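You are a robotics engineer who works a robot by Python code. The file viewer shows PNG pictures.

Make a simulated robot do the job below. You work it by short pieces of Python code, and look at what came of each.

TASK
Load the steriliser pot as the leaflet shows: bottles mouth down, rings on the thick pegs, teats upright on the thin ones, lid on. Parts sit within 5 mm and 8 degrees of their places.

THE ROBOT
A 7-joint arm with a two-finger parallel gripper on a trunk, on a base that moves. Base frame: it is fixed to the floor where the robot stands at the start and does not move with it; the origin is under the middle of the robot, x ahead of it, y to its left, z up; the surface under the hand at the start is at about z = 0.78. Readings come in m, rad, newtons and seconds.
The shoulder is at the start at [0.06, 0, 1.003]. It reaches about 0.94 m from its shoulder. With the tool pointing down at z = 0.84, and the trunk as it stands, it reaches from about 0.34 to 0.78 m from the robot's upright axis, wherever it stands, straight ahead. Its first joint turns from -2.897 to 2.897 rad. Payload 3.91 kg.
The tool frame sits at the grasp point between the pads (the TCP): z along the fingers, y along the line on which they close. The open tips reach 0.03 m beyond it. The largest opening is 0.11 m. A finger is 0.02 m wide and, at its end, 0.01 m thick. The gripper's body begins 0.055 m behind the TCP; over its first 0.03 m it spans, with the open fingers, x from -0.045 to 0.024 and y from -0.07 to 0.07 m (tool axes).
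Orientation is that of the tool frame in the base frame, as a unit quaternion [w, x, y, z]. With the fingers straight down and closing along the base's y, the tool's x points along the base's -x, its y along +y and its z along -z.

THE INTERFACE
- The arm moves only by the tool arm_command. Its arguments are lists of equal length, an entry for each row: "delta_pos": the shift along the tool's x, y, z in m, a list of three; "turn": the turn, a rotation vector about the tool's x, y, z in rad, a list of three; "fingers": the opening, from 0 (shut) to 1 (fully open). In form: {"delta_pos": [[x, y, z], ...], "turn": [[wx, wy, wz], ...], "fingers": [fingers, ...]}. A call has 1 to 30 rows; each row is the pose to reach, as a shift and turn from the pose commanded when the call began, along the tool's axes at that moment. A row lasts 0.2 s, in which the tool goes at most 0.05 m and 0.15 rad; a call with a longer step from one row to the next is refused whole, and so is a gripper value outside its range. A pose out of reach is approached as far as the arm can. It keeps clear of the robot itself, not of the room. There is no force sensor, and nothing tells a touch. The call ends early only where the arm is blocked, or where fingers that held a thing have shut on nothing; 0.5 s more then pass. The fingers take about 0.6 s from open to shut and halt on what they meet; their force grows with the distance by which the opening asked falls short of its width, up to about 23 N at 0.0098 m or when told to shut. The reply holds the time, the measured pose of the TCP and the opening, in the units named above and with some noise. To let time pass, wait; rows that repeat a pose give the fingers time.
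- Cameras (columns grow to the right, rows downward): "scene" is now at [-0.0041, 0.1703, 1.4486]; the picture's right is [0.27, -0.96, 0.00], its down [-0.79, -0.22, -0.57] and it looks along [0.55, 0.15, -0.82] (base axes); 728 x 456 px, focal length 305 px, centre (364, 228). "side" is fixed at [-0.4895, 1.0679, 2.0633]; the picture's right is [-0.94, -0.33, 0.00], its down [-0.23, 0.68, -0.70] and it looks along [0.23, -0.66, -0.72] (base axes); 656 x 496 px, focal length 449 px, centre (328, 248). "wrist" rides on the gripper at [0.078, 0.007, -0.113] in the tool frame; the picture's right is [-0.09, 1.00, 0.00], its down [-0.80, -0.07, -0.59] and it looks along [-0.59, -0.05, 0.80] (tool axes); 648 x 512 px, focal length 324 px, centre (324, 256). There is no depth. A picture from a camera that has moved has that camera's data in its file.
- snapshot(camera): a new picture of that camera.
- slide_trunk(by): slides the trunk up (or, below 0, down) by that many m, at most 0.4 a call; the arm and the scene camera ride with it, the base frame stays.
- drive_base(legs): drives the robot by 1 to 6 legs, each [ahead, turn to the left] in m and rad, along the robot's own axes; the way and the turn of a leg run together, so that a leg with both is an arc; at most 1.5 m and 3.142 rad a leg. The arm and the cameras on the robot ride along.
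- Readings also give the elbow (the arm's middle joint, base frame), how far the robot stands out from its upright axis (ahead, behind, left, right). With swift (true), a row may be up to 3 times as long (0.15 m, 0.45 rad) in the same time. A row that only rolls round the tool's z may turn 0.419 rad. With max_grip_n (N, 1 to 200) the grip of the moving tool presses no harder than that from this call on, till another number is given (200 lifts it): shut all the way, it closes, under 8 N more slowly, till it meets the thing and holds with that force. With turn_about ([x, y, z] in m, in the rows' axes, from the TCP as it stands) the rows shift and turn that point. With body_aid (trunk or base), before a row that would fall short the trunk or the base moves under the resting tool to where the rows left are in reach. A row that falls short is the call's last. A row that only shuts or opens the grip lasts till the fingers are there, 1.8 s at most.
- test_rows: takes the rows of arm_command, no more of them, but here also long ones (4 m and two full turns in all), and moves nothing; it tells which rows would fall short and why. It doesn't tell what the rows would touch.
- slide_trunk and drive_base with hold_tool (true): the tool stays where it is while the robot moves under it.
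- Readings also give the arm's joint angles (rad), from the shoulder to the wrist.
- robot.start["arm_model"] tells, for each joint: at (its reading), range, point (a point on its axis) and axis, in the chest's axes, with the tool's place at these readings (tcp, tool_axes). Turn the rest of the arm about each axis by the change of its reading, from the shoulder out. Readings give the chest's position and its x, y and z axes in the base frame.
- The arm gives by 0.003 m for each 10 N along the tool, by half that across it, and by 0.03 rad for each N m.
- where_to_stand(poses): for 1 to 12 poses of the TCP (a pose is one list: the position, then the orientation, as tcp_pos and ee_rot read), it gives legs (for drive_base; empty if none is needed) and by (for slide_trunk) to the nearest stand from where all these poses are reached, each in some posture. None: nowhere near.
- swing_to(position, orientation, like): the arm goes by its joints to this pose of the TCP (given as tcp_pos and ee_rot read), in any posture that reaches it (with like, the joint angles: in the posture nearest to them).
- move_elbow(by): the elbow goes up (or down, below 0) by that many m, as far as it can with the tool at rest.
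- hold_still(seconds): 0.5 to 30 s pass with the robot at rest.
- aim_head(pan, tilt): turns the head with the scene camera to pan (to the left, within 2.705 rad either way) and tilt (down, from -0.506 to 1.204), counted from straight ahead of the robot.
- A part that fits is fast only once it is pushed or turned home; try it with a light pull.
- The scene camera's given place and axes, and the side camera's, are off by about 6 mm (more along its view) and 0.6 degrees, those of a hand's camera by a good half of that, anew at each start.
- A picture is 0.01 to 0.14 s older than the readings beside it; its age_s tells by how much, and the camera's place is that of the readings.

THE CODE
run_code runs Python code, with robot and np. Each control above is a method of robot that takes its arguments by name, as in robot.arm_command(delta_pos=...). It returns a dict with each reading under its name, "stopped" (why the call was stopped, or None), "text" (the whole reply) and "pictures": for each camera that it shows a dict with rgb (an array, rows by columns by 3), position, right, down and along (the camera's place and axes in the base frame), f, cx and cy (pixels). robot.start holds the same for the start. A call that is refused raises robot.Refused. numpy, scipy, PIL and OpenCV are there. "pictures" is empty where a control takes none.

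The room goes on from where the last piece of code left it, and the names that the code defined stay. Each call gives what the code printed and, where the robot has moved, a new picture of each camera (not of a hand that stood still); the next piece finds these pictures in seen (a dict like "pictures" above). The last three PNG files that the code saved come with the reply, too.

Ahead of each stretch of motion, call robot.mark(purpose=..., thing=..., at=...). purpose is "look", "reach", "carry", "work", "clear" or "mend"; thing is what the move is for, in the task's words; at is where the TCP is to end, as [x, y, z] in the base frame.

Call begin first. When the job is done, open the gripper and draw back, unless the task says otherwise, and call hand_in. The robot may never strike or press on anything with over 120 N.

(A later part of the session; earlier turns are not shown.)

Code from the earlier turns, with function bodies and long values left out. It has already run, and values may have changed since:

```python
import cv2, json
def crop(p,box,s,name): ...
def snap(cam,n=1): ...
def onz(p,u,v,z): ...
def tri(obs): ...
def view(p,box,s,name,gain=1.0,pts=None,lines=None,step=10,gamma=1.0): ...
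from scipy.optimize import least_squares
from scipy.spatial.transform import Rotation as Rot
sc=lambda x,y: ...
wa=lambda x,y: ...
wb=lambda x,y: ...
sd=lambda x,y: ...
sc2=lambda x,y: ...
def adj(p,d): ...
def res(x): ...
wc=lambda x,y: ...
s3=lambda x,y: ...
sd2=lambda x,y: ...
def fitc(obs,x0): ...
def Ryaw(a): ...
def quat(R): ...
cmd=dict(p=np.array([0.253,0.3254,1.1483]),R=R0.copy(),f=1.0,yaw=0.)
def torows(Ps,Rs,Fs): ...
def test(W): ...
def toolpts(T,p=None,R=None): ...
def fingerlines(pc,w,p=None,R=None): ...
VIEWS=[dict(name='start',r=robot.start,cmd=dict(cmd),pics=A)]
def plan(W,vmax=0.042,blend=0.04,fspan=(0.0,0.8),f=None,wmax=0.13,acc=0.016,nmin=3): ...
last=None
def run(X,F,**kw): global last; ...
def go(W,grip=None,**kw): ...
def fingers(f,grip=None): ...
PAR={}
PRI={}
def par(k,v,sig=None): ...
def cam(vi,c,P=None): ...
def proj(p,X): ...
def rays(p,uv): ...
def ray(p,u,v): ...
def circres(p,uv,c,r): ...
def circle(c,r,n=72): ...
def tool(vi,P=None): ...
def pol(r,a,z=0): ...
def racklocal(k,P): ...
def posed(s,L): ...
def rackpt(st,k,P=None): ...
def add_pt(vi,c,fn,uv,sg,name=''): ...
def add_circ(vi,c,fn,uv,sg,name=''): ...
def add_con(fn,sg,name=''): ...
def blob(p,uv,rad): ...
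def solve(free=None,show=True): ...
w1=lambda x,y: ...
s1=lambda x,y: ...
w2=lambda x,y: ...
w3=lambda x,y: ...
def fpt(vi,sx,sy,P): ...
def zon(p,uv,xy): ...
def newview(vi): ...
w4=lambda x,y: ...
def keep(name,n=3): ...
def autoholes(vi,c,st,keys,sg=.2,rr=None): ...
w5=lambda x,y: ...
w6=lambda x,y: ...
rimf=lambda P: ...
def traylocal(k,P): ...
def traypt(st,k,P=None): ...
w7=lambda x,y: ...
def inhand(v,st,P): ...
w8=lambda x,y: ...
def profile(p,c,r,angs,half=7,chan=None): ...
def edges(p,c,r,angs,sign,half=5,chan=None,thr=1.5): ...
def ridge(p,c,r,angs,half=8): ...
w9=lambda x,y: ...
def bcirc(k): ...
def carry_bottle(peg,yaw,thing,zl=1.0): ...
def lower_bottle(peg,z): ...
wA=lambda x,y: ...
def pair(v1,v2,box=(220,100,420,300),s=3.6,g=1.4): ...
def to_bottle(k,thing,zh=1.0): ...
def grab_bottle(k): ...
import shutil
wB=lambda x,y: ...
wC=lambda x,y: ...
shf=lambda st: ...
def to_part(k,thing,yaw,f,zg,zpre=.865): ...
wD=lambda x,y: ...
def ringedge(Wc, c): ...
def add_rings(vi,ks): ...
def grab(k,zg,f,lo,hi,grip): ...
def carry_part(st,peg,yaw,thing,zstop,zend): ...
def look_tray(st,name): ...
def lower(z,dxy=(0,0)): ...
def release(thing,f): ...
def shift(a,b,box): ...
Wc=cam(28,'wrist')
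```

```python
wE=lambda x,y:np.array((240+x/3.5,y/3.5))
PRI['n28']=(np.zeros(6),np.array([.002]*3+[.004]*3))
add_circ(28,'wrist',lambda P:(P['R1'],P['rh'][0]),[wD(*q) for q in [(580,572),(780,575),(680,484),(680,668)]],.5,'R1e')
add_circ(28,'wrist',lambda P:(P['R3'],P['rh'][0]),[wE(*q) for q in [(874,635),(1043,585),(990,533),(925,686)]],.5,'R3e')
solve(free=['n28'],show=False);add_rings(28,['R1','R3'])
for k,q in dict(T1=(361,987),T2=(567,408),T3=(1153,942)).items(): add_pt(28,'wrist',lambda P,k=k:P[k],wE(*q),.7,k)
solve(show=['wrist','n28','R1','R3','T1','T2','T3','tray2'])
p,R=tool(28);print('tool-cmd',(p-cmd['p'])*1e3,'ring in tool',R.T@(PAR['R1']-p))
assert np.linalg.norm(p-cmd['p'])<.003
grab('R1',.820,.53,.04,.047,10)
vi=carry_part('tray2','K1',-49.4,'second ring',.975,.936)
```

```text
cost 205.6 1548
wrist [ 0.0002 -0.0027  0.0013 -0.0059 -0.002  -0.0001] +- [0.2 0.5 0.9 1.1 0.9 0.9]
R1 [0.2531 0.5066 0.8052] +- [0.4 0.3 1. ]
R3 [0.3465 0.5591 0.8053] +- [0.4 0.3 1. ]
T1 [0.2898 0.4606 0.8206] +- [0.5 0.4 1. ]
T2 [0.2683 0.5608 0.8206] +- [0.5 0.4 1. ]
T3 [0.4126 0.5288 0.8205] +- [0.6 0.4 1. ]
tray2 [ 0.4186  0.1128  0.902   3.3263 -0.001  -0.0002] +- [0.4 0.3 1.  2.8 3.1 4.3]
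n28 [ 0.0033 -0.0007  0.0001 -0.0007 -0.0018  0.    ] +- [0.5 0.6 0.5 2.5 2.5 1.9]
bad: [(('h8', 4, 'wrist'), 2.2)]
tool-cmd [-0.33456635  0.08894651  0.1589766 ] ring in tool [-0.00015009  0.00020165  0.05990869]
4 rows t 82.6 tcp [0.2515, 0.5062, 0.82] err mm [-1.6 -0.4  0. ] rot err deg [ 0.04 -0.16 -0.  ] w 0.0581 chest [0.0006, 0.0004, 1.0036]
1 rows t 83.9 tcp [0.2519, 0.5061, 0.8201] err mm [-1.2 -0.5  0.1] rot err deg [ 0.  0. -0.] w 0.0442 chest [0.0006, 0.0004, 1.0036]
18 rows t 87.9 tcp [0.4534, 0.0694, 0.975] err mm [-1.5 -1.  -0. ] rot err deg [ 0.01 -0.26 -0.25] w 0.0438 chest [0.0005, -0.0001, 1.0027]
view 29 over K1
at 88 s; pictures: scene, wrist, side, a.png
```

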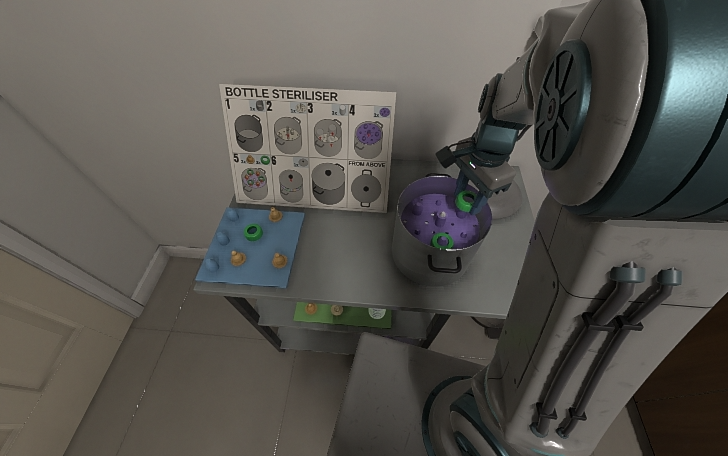

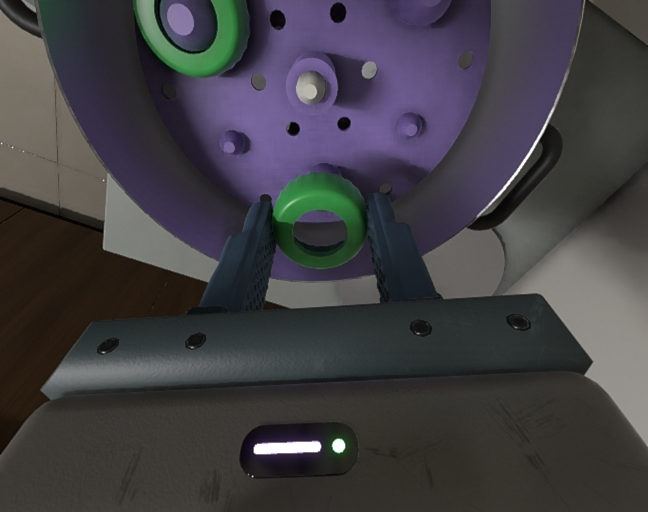

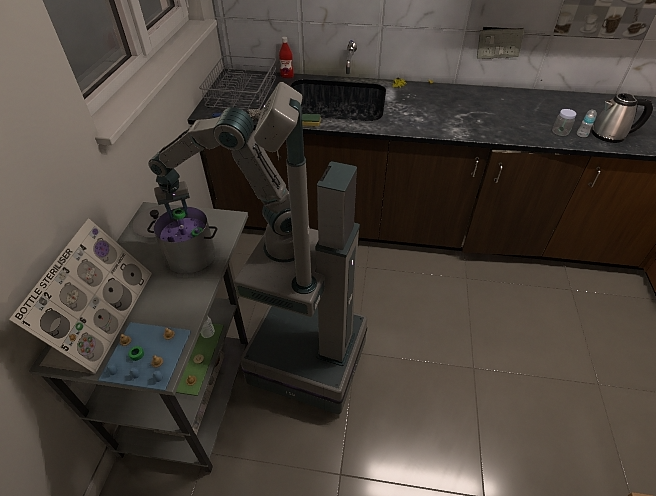

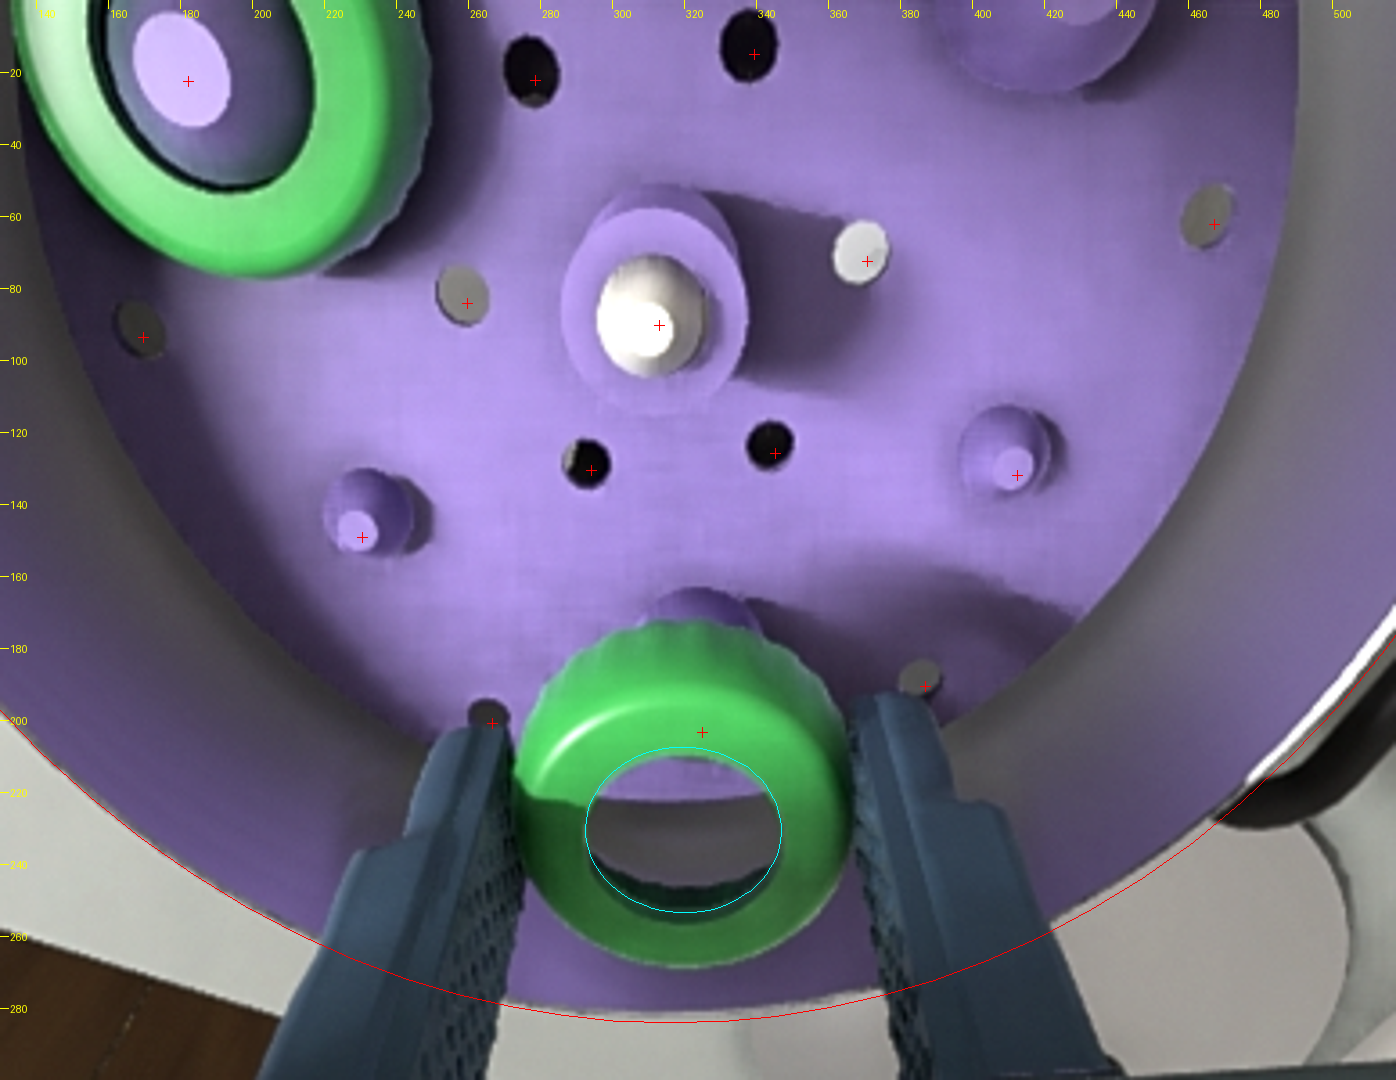

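```python
def refit(vi,st,d,conv=wA):
    PRI['n%d'%vi]=(np.zeros(6),np.array([.0015]*3+[.004]*3))
    for k,q in d.items(): add_pt(vi,'wrist',lambda P,k=k:traypt(st,k,P),conv(*q),.4,k)
    solve(free=['n%d'%vi]);p,R=tool(vi);print('tool-cmd',(p-cmd['p'])*1e3);return p,R
def fit_xy(Wc,uv,z,r,x0):
    s=least_squares(lambda x:circres(Wc,np.array(uv),np.array([x[0],x[1],z]),r),x0[:2],x_scale=.01);return s.x,s.fun.round(1)
p,R=refit(29,'tray2',dict(K0=(182,70),i5=(531,71),i4=(749,45),i0=(463,295),i3=(861,252),i1=(586,464),i2=(770,444),N0=(357,530),N1=(1013,468),o0=(139,329),o3=(1207,216)))
xy,e=fit_xy(cam(29,'wrist'),[wA(*q) for q in [(586,840),(782,840),(684,756),(686,923)]],p[2]-.0146,.0125,p)
d=traypt('tray2','K1')[:2]-xy;print(d*1e3,e)
assert np.linalg.norm(d)<.004
lower(.9358,d)
vi=look_tray('tray2','ring2 down')
```

```text
cost 6.0 34
n29 [ 0.0013 -0.0007  0.0009  0.0021  0.0011  0.0004] +- [0.5 0.4 0.2 2.4 2.5 1.1]
bad: []
tool-cmd [-2.02735736 -0.15414695  0.30386383]
[1.10574353 1.38840973] [-0.   0.  -0.3 -0.4]
6 rows t 89.4 tcp [0.4565, 0.0731, 0.9342] err mm [ 0.4  1.3 -1.6] rot err deg [-0.2  -0.16 -0.4 ] w 0.0438 chest [0.0007, -0.0001, 1.0027]
view 30 ring2 down
at 89 s; pictures: scene, wrist, side, a.png
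```

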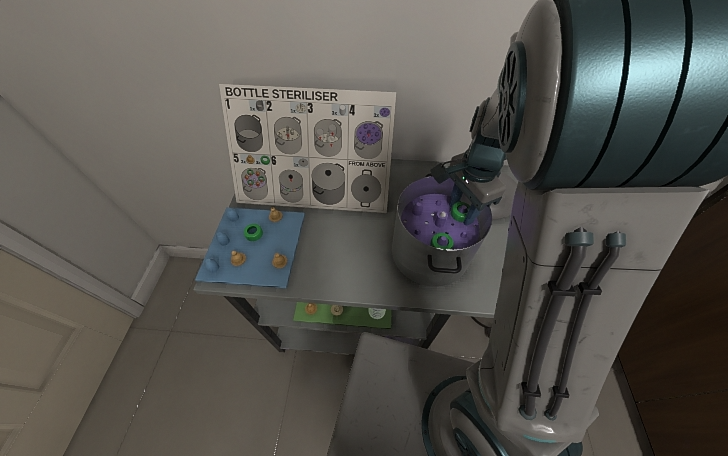

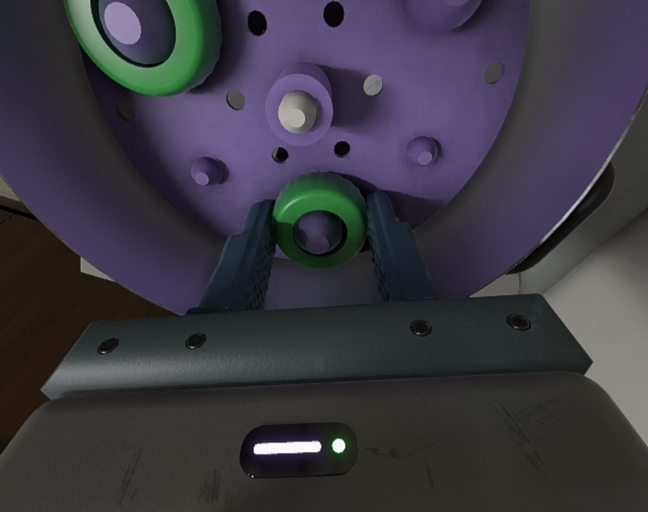

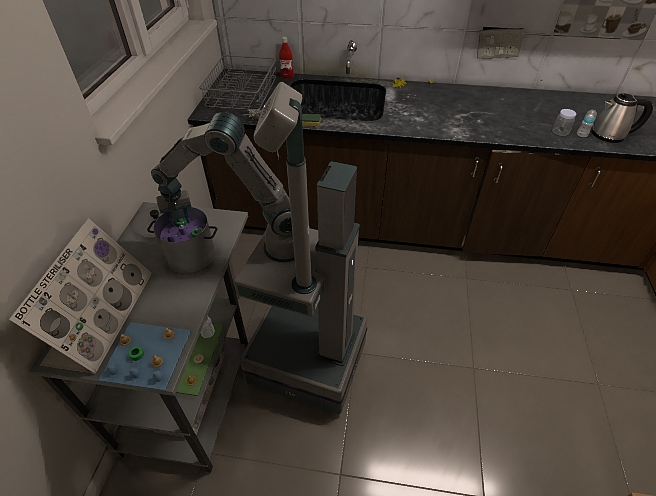

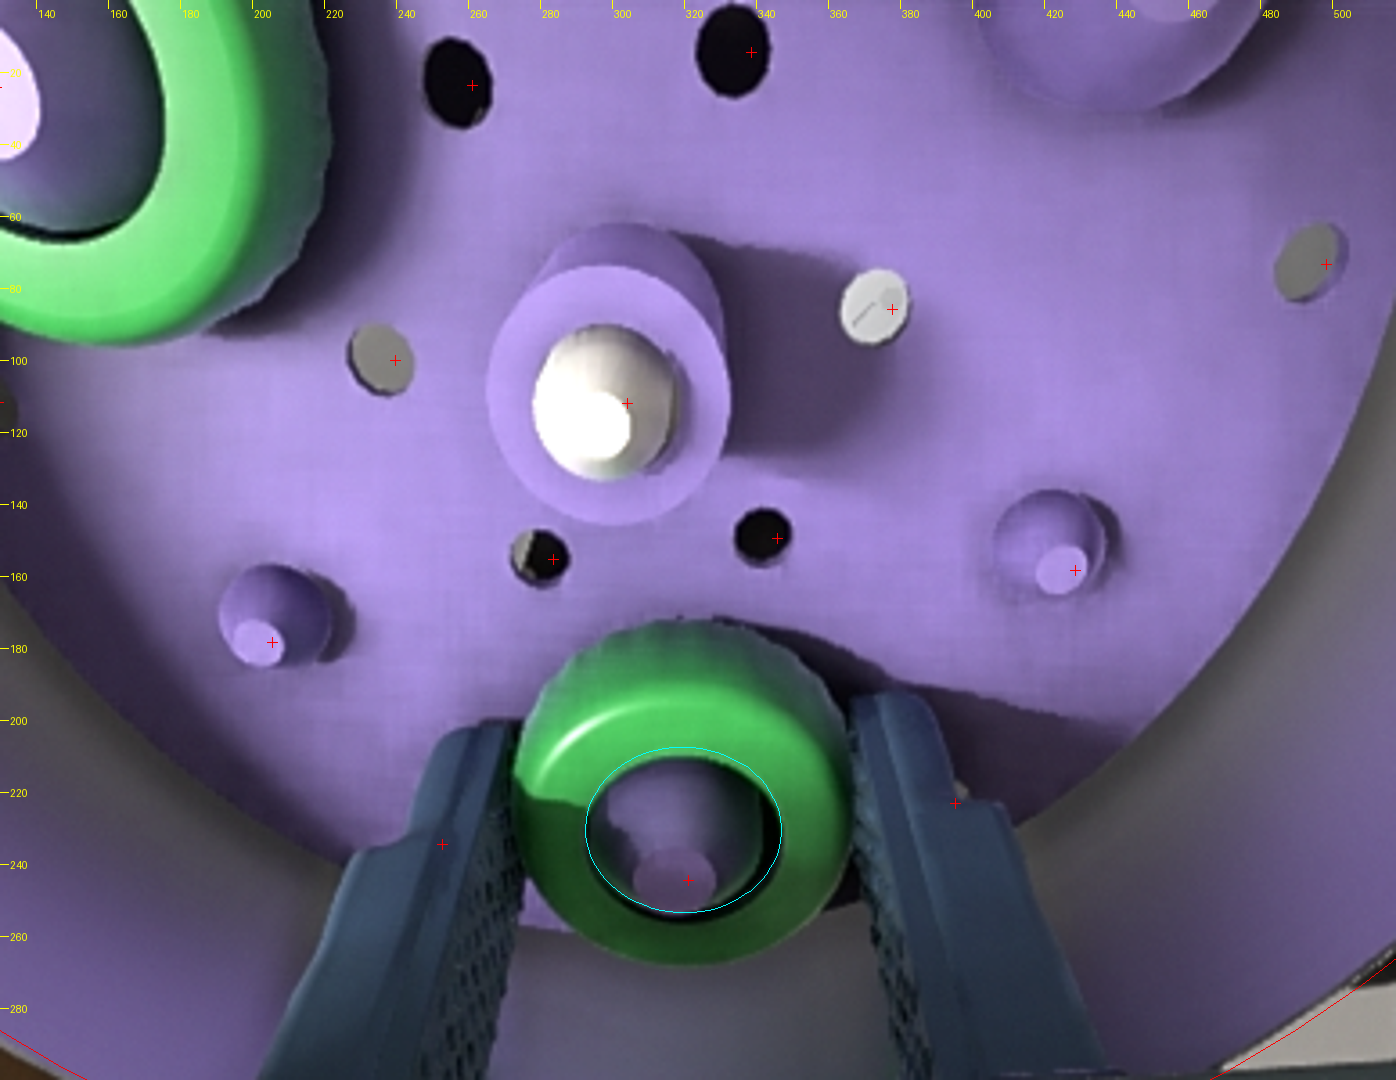

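```python
release('second ring',.5)
vi=to_part('R3','third ring',10.6,.56,.82)
```

```text
1 rows t 90.0 tcp [0.4564, 0.0732, 0.9343] err mm [ 0.3  1.4 -1.5] rot err deg [-0.15 -0.06 -0.14] w 0.0552 chest [0.0005, -0.0002, 1.0027]
view 31 second ring released
18 rows t 94.1 tcp [0.3459, 0.5591, 0.8639] err mm [-0.6 -0.  -1.1] rot err deg [ 0.25 -0.21 -0.05] w 0.0612 chest [-0.0004, 0.0008, 1.0029]
view 32 pre R3
at 94 s; pictures: scene, wrist, side, b.png, a.png
```

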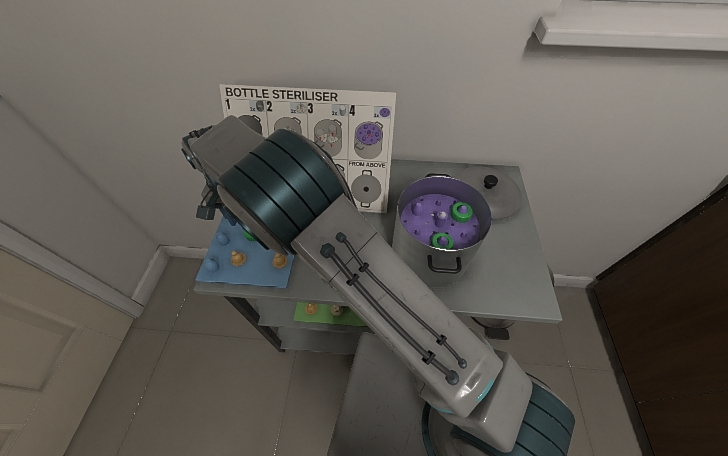

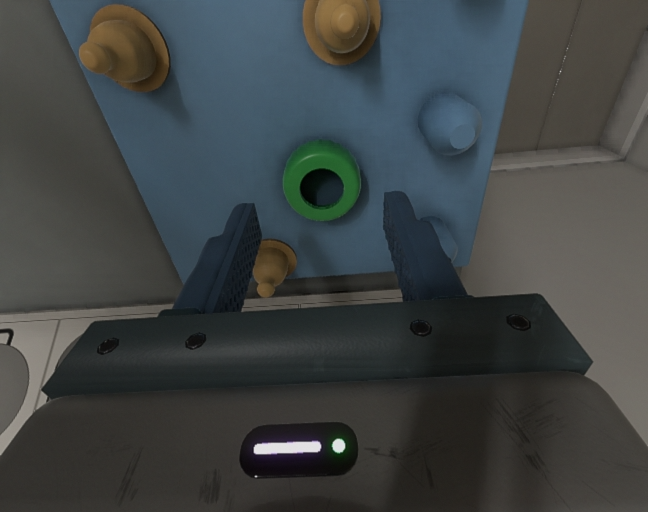

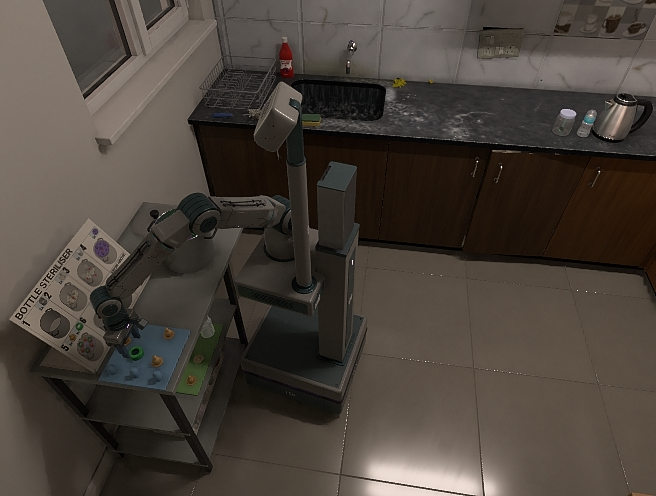

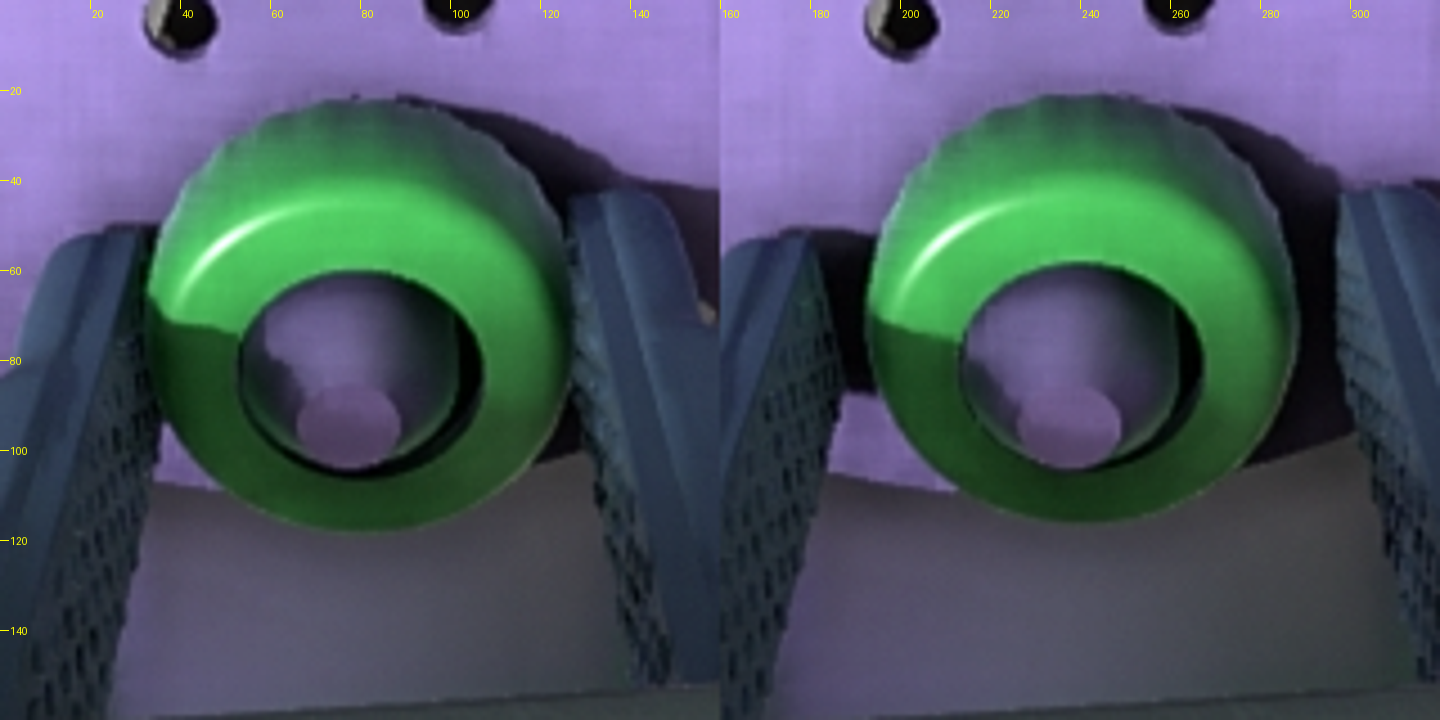

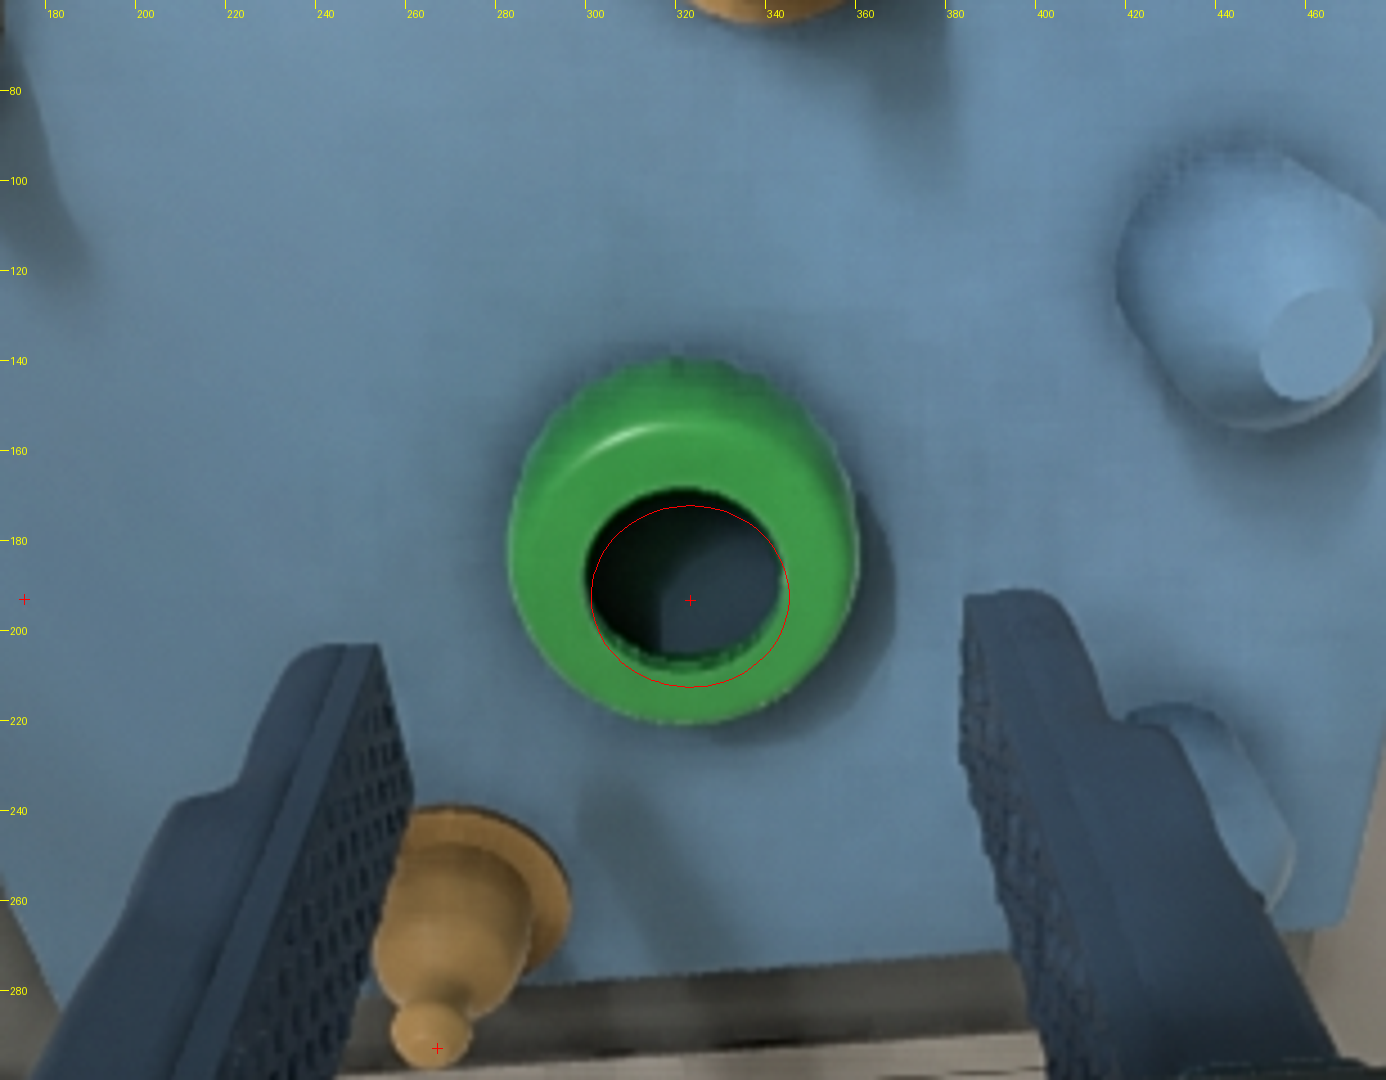

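```python
grab('R3',.820,.53,.04,.047,10)
vi=carry_part('tray2','K2',70.6,'third ring',.975,.936)
```

```text
4 rows t 95.1 tcp [0.3451, 0.5589, 0.819] err mm [-1.4 -0.2 -1. ] rot err deg [ 0.25 -0.21 -0.05] w 0.0582 chest [-0.0003, 0.0008, 1.0029]
1 rows t 96.8 tcp [0.3454, 0.5591, 0.8192] err mm [-1.1 -0.  -0.8] rot err deg [ 0.25 -0.21 -0.05] w 0.0449 chest [-0.0004, 0.0007, 1.0029]
16 rows t 100.3 tcp [0.4374, 0.1659, 0.9755] err mm [0.2 0.4 0.5] rot err deg [0.   0.   0.12] w 0.0449 chest [0.0007, 0.0007, 1.0024]
view 33 over K2
at 100 s; pictures: scene, wrist, side, a.png
```

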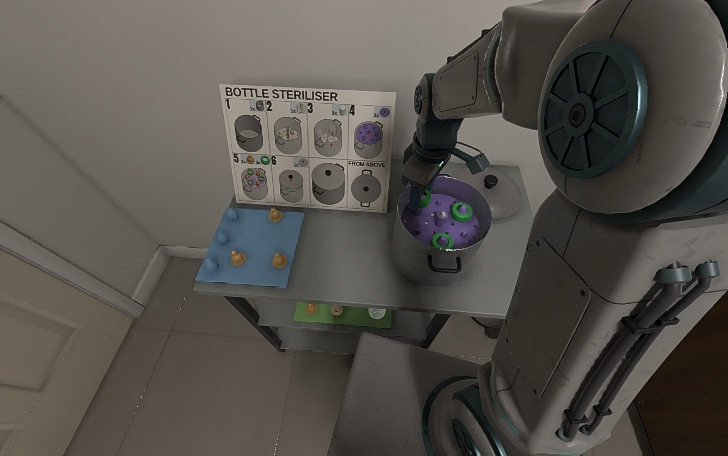

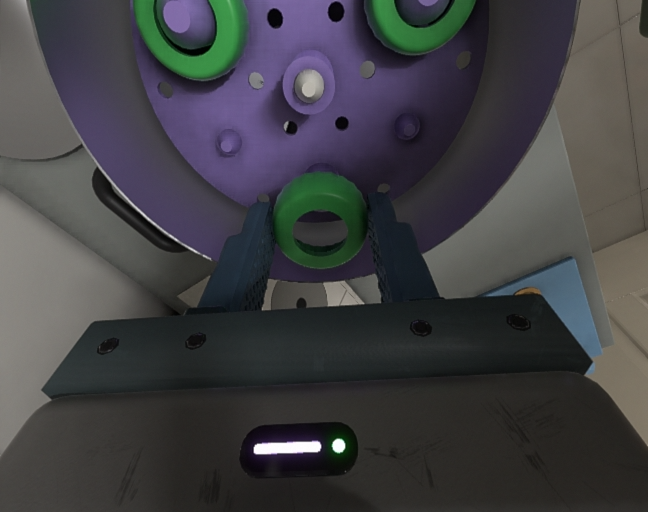

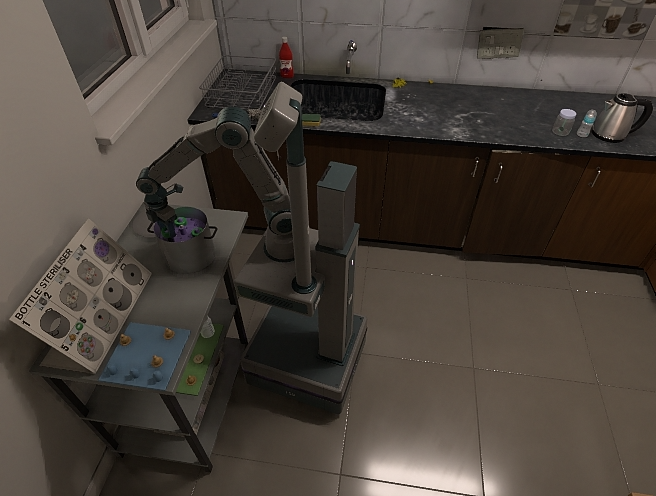

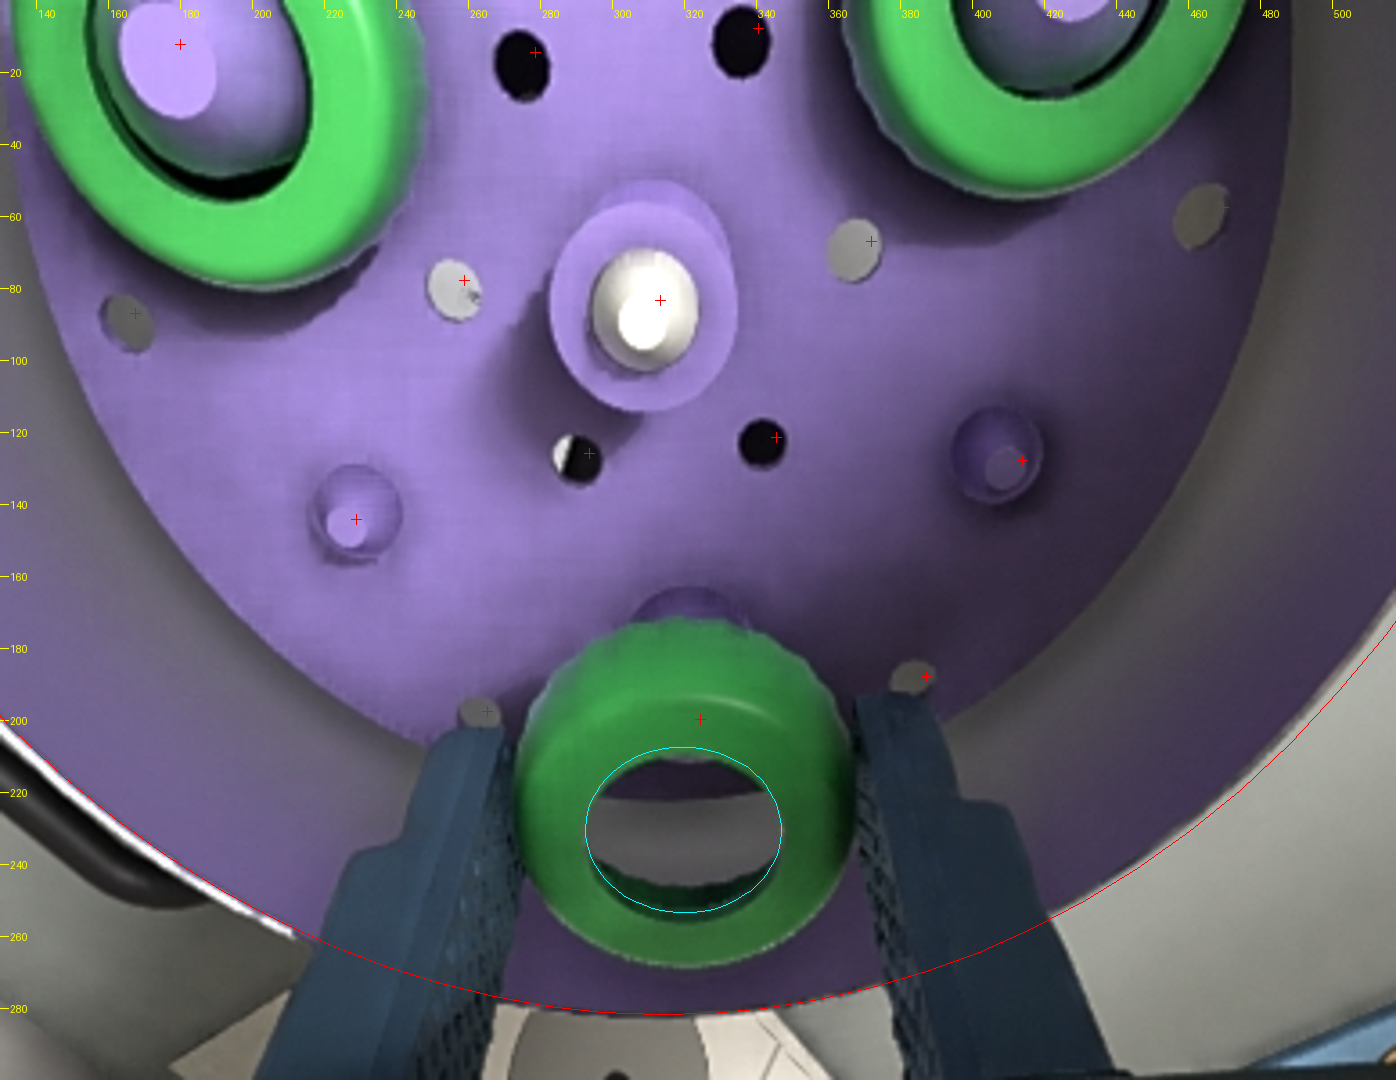

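```python
p,R=refit(33,'tray2',dict(K1=(168,60),i1=(522,65),i0=(741,41),i2=(454,290),i5=(855,250),i3=(578,460),i4=(762,443),N1=(347,526),N2=(1006,467),o2=(128,322),o5=(1200,215)))
xy,e=fit_xy(cam(33,'wrist'),[wA(*q) for q in [(586,840),(784,840),(685,757),(686,923)]],p[2]-.0138,.0125,p)
d=traypt('tray2','K2')[:2]-xy;print(d*1e3,e);d=d+.6*(p-cmd['p'])[:2];print(d*1e3)
assert np.linalg.norm(d)<.004
lower(.935,d)
vi=look_tray('tray2','ring3 down')
# the teat's profile, from pictures already taken
W28=cam(28,'wrist');xy=PAR['T1'][:2]
for n,a,b in [('flange',(657,868),(886,858)),('dome',(694,905),(851,900)),('neck',(747,965),(808,962)),('ball',(739,997),(818,995))]:
    print(n,zon(W28,wD(*a),xy),zon(W28,wD(*b),xy),zon(W28,(wD(*a)+wD(*b))/2,xy))
ims=[VIEWS[28]['pics']['wrist']['rgb'][205:295,500:590],VIEWS[7]['pics']['wrist']['rgb'][180:270,75:165]]
view(dict(rgb=np.hstack(ims)),(0,0,180,90),8,'b.png',1.5)
```

```text
cost 5.0 34
n33 [-0.0022 -0.0003  0.0015 -0.      0.0012 -0.0022] +- [0.5 0.4 0.3 2.4 2.4 1.1]
bad: []
tool-cmd [ 0.19430287 -0.42893082 -0.41486893]
[-0.47555459 -0.60906479] [-0.1 -0.1  0.  -0. ]
[-0.35897287 -0.86642328]
6 rows t 101.8 tcp [0.4362, 0.1655, 0.9351] err mm [-0.6  0.9  0.1] rot err deg [0.   0.   0.12] w 0.0449 chest [0.0007, 0.0008, 1.0027]
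view 34 ring3 down
flange (np.float64(0.7899), -0.0179) (np.float64(0.7919), 0.0183) (np.float64(0.7876), 0.0004)
dome (np.float64(0.7985), -0.012) (np.float64(0.8001), 0.012) (np.float64(0.7979), 0.0001)
neck (np.float64(0.8125), -0.0043) (np.float64(0.8128), 0.0046) (np.float64(0.8125), 0.0001)
ball (np.float64(0.8196), -0.0057) (np.float64(0.8203), 0.0055) (np.float64(0.8197), -0.0001)
at 102 s; pictures: scene, wrist, side, a.png, b.png
```

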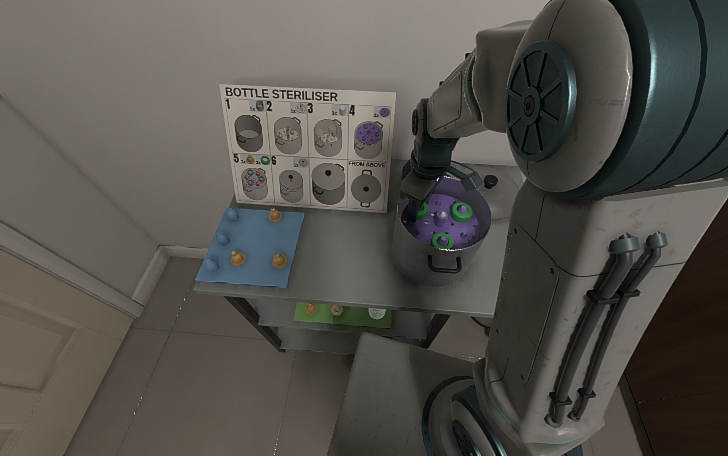

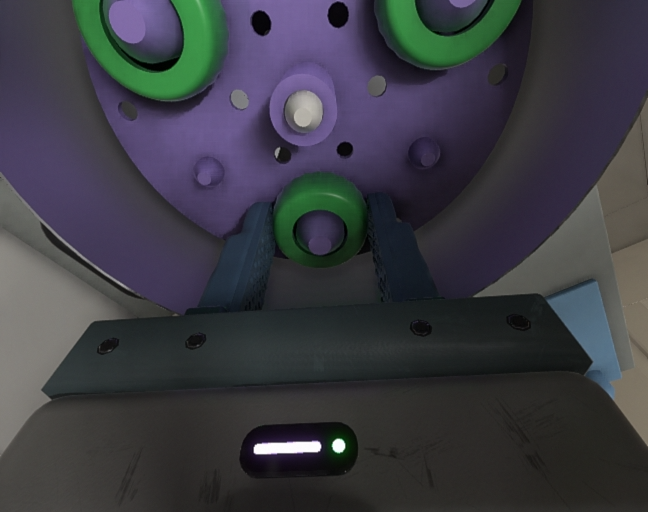

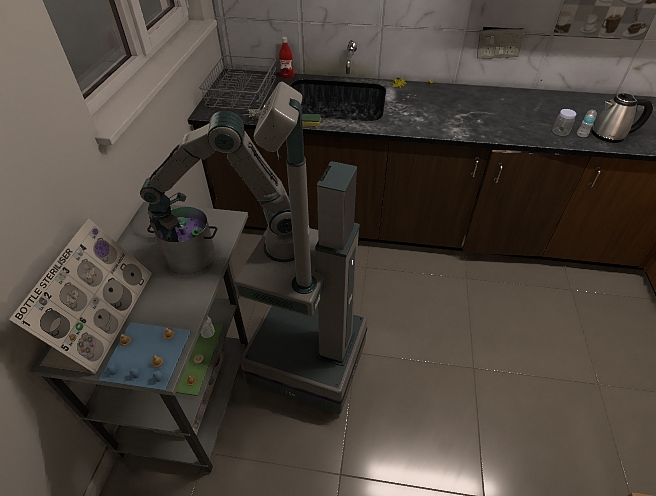

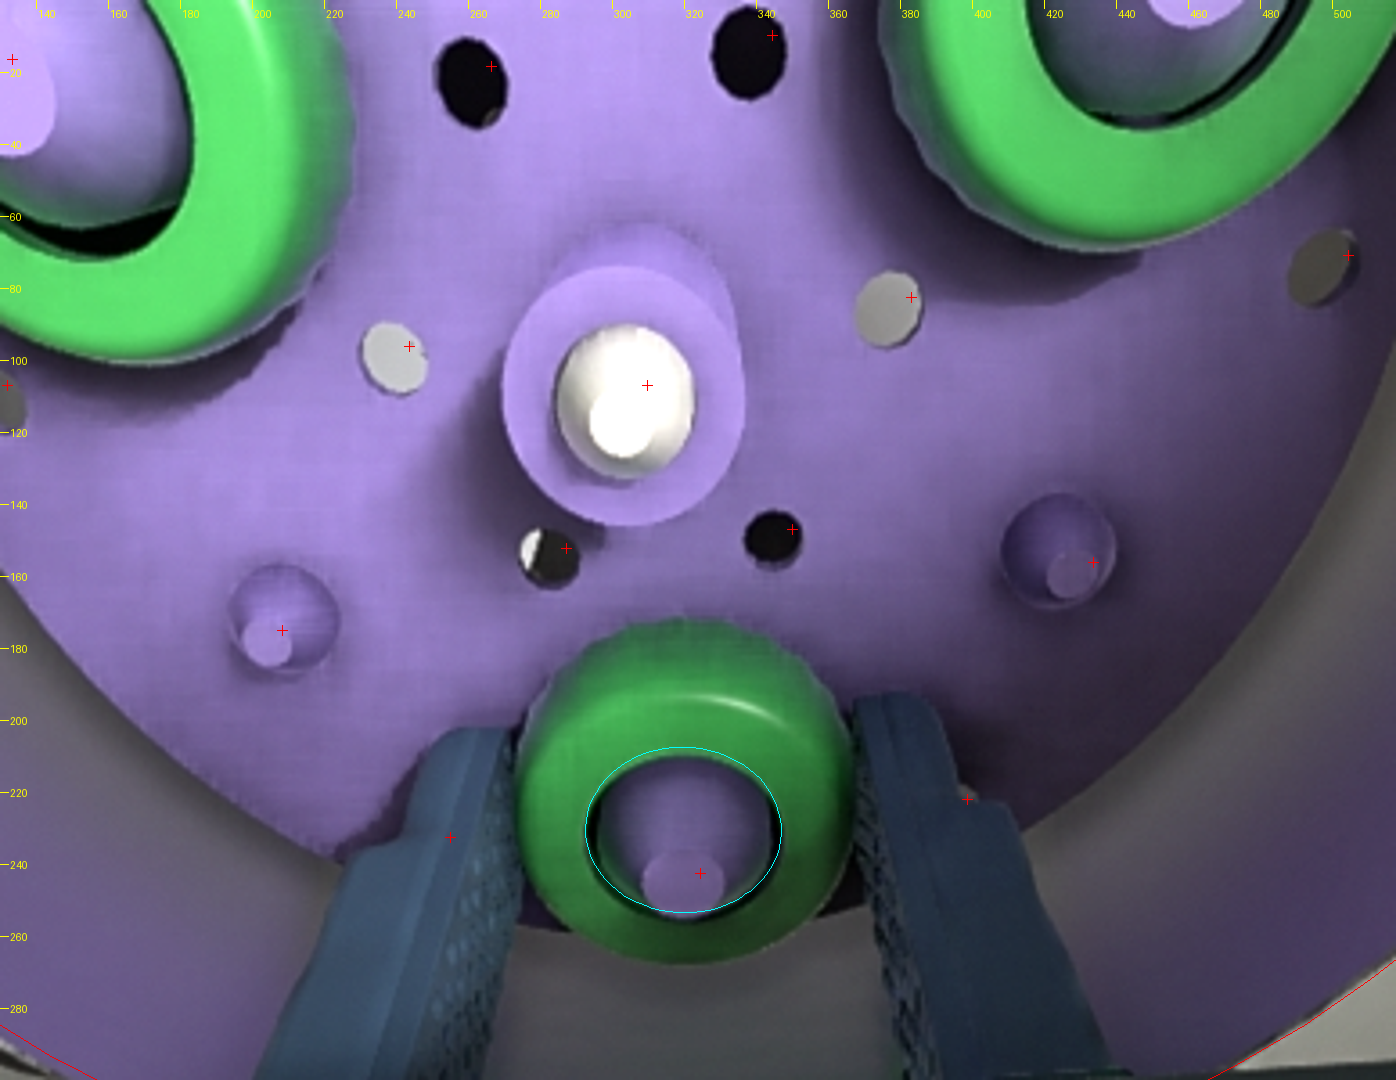

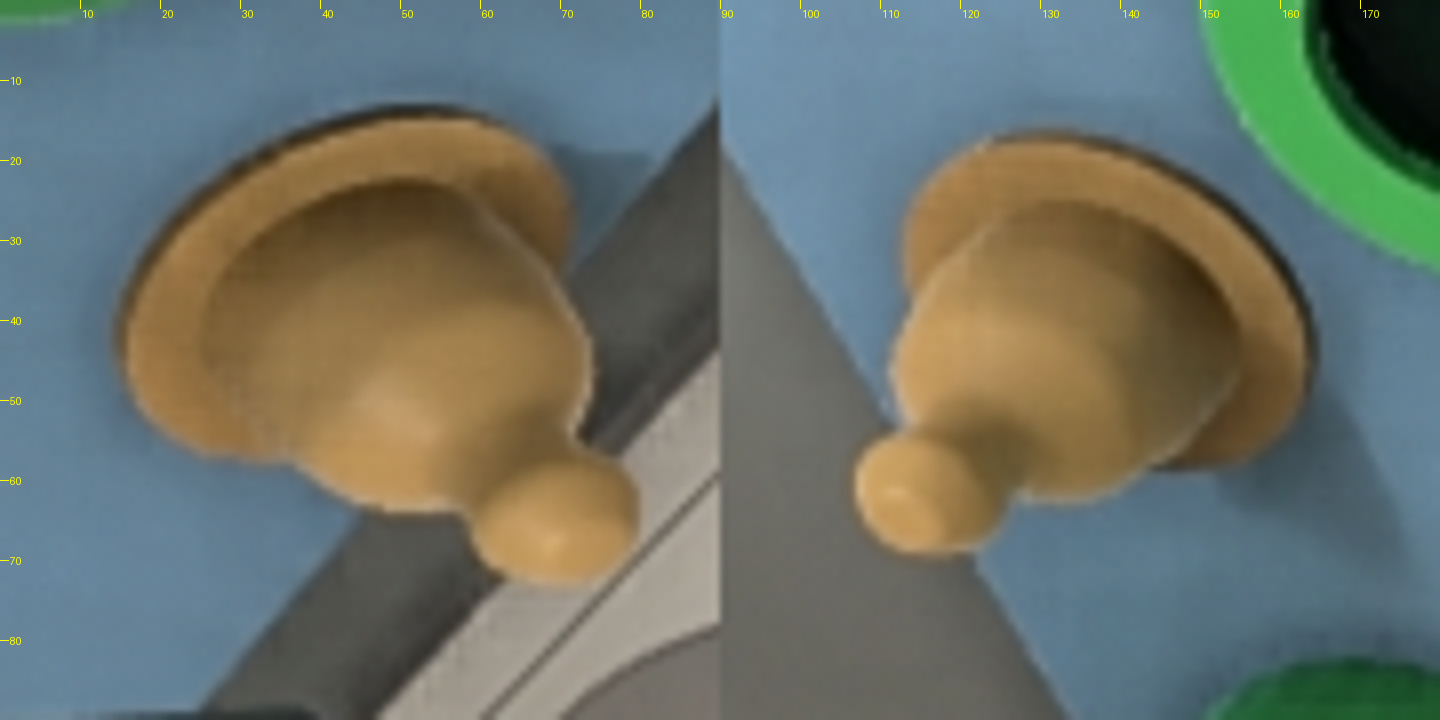

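```python
release('third ring',.51)
vi=to_part('T1','first teat',70.6,.4,.821,zpre=.872)
```

```text
1 rows t 102.4 tcp [0.4362, 0.1656, 0.9351] err mm [-0.6  1.   0.1] rot err deg [0.   0.   0.12] w 0.0558 chest [0.0006, 0.0007, 1.0027]
view 35 third ring released
14 rows t 105.6 tcp [0.29, 0.4615, 0.8718] err mm [ 0.2  0.9 -0.2] rot err deg [-0.19 -0.13 -0.14] w 0.0429 chest [0.0007, 0.0009, 1.0024]
view 36 pre T1
at 106 s; pictures: scene, wrist, side, b.png, a.png
```

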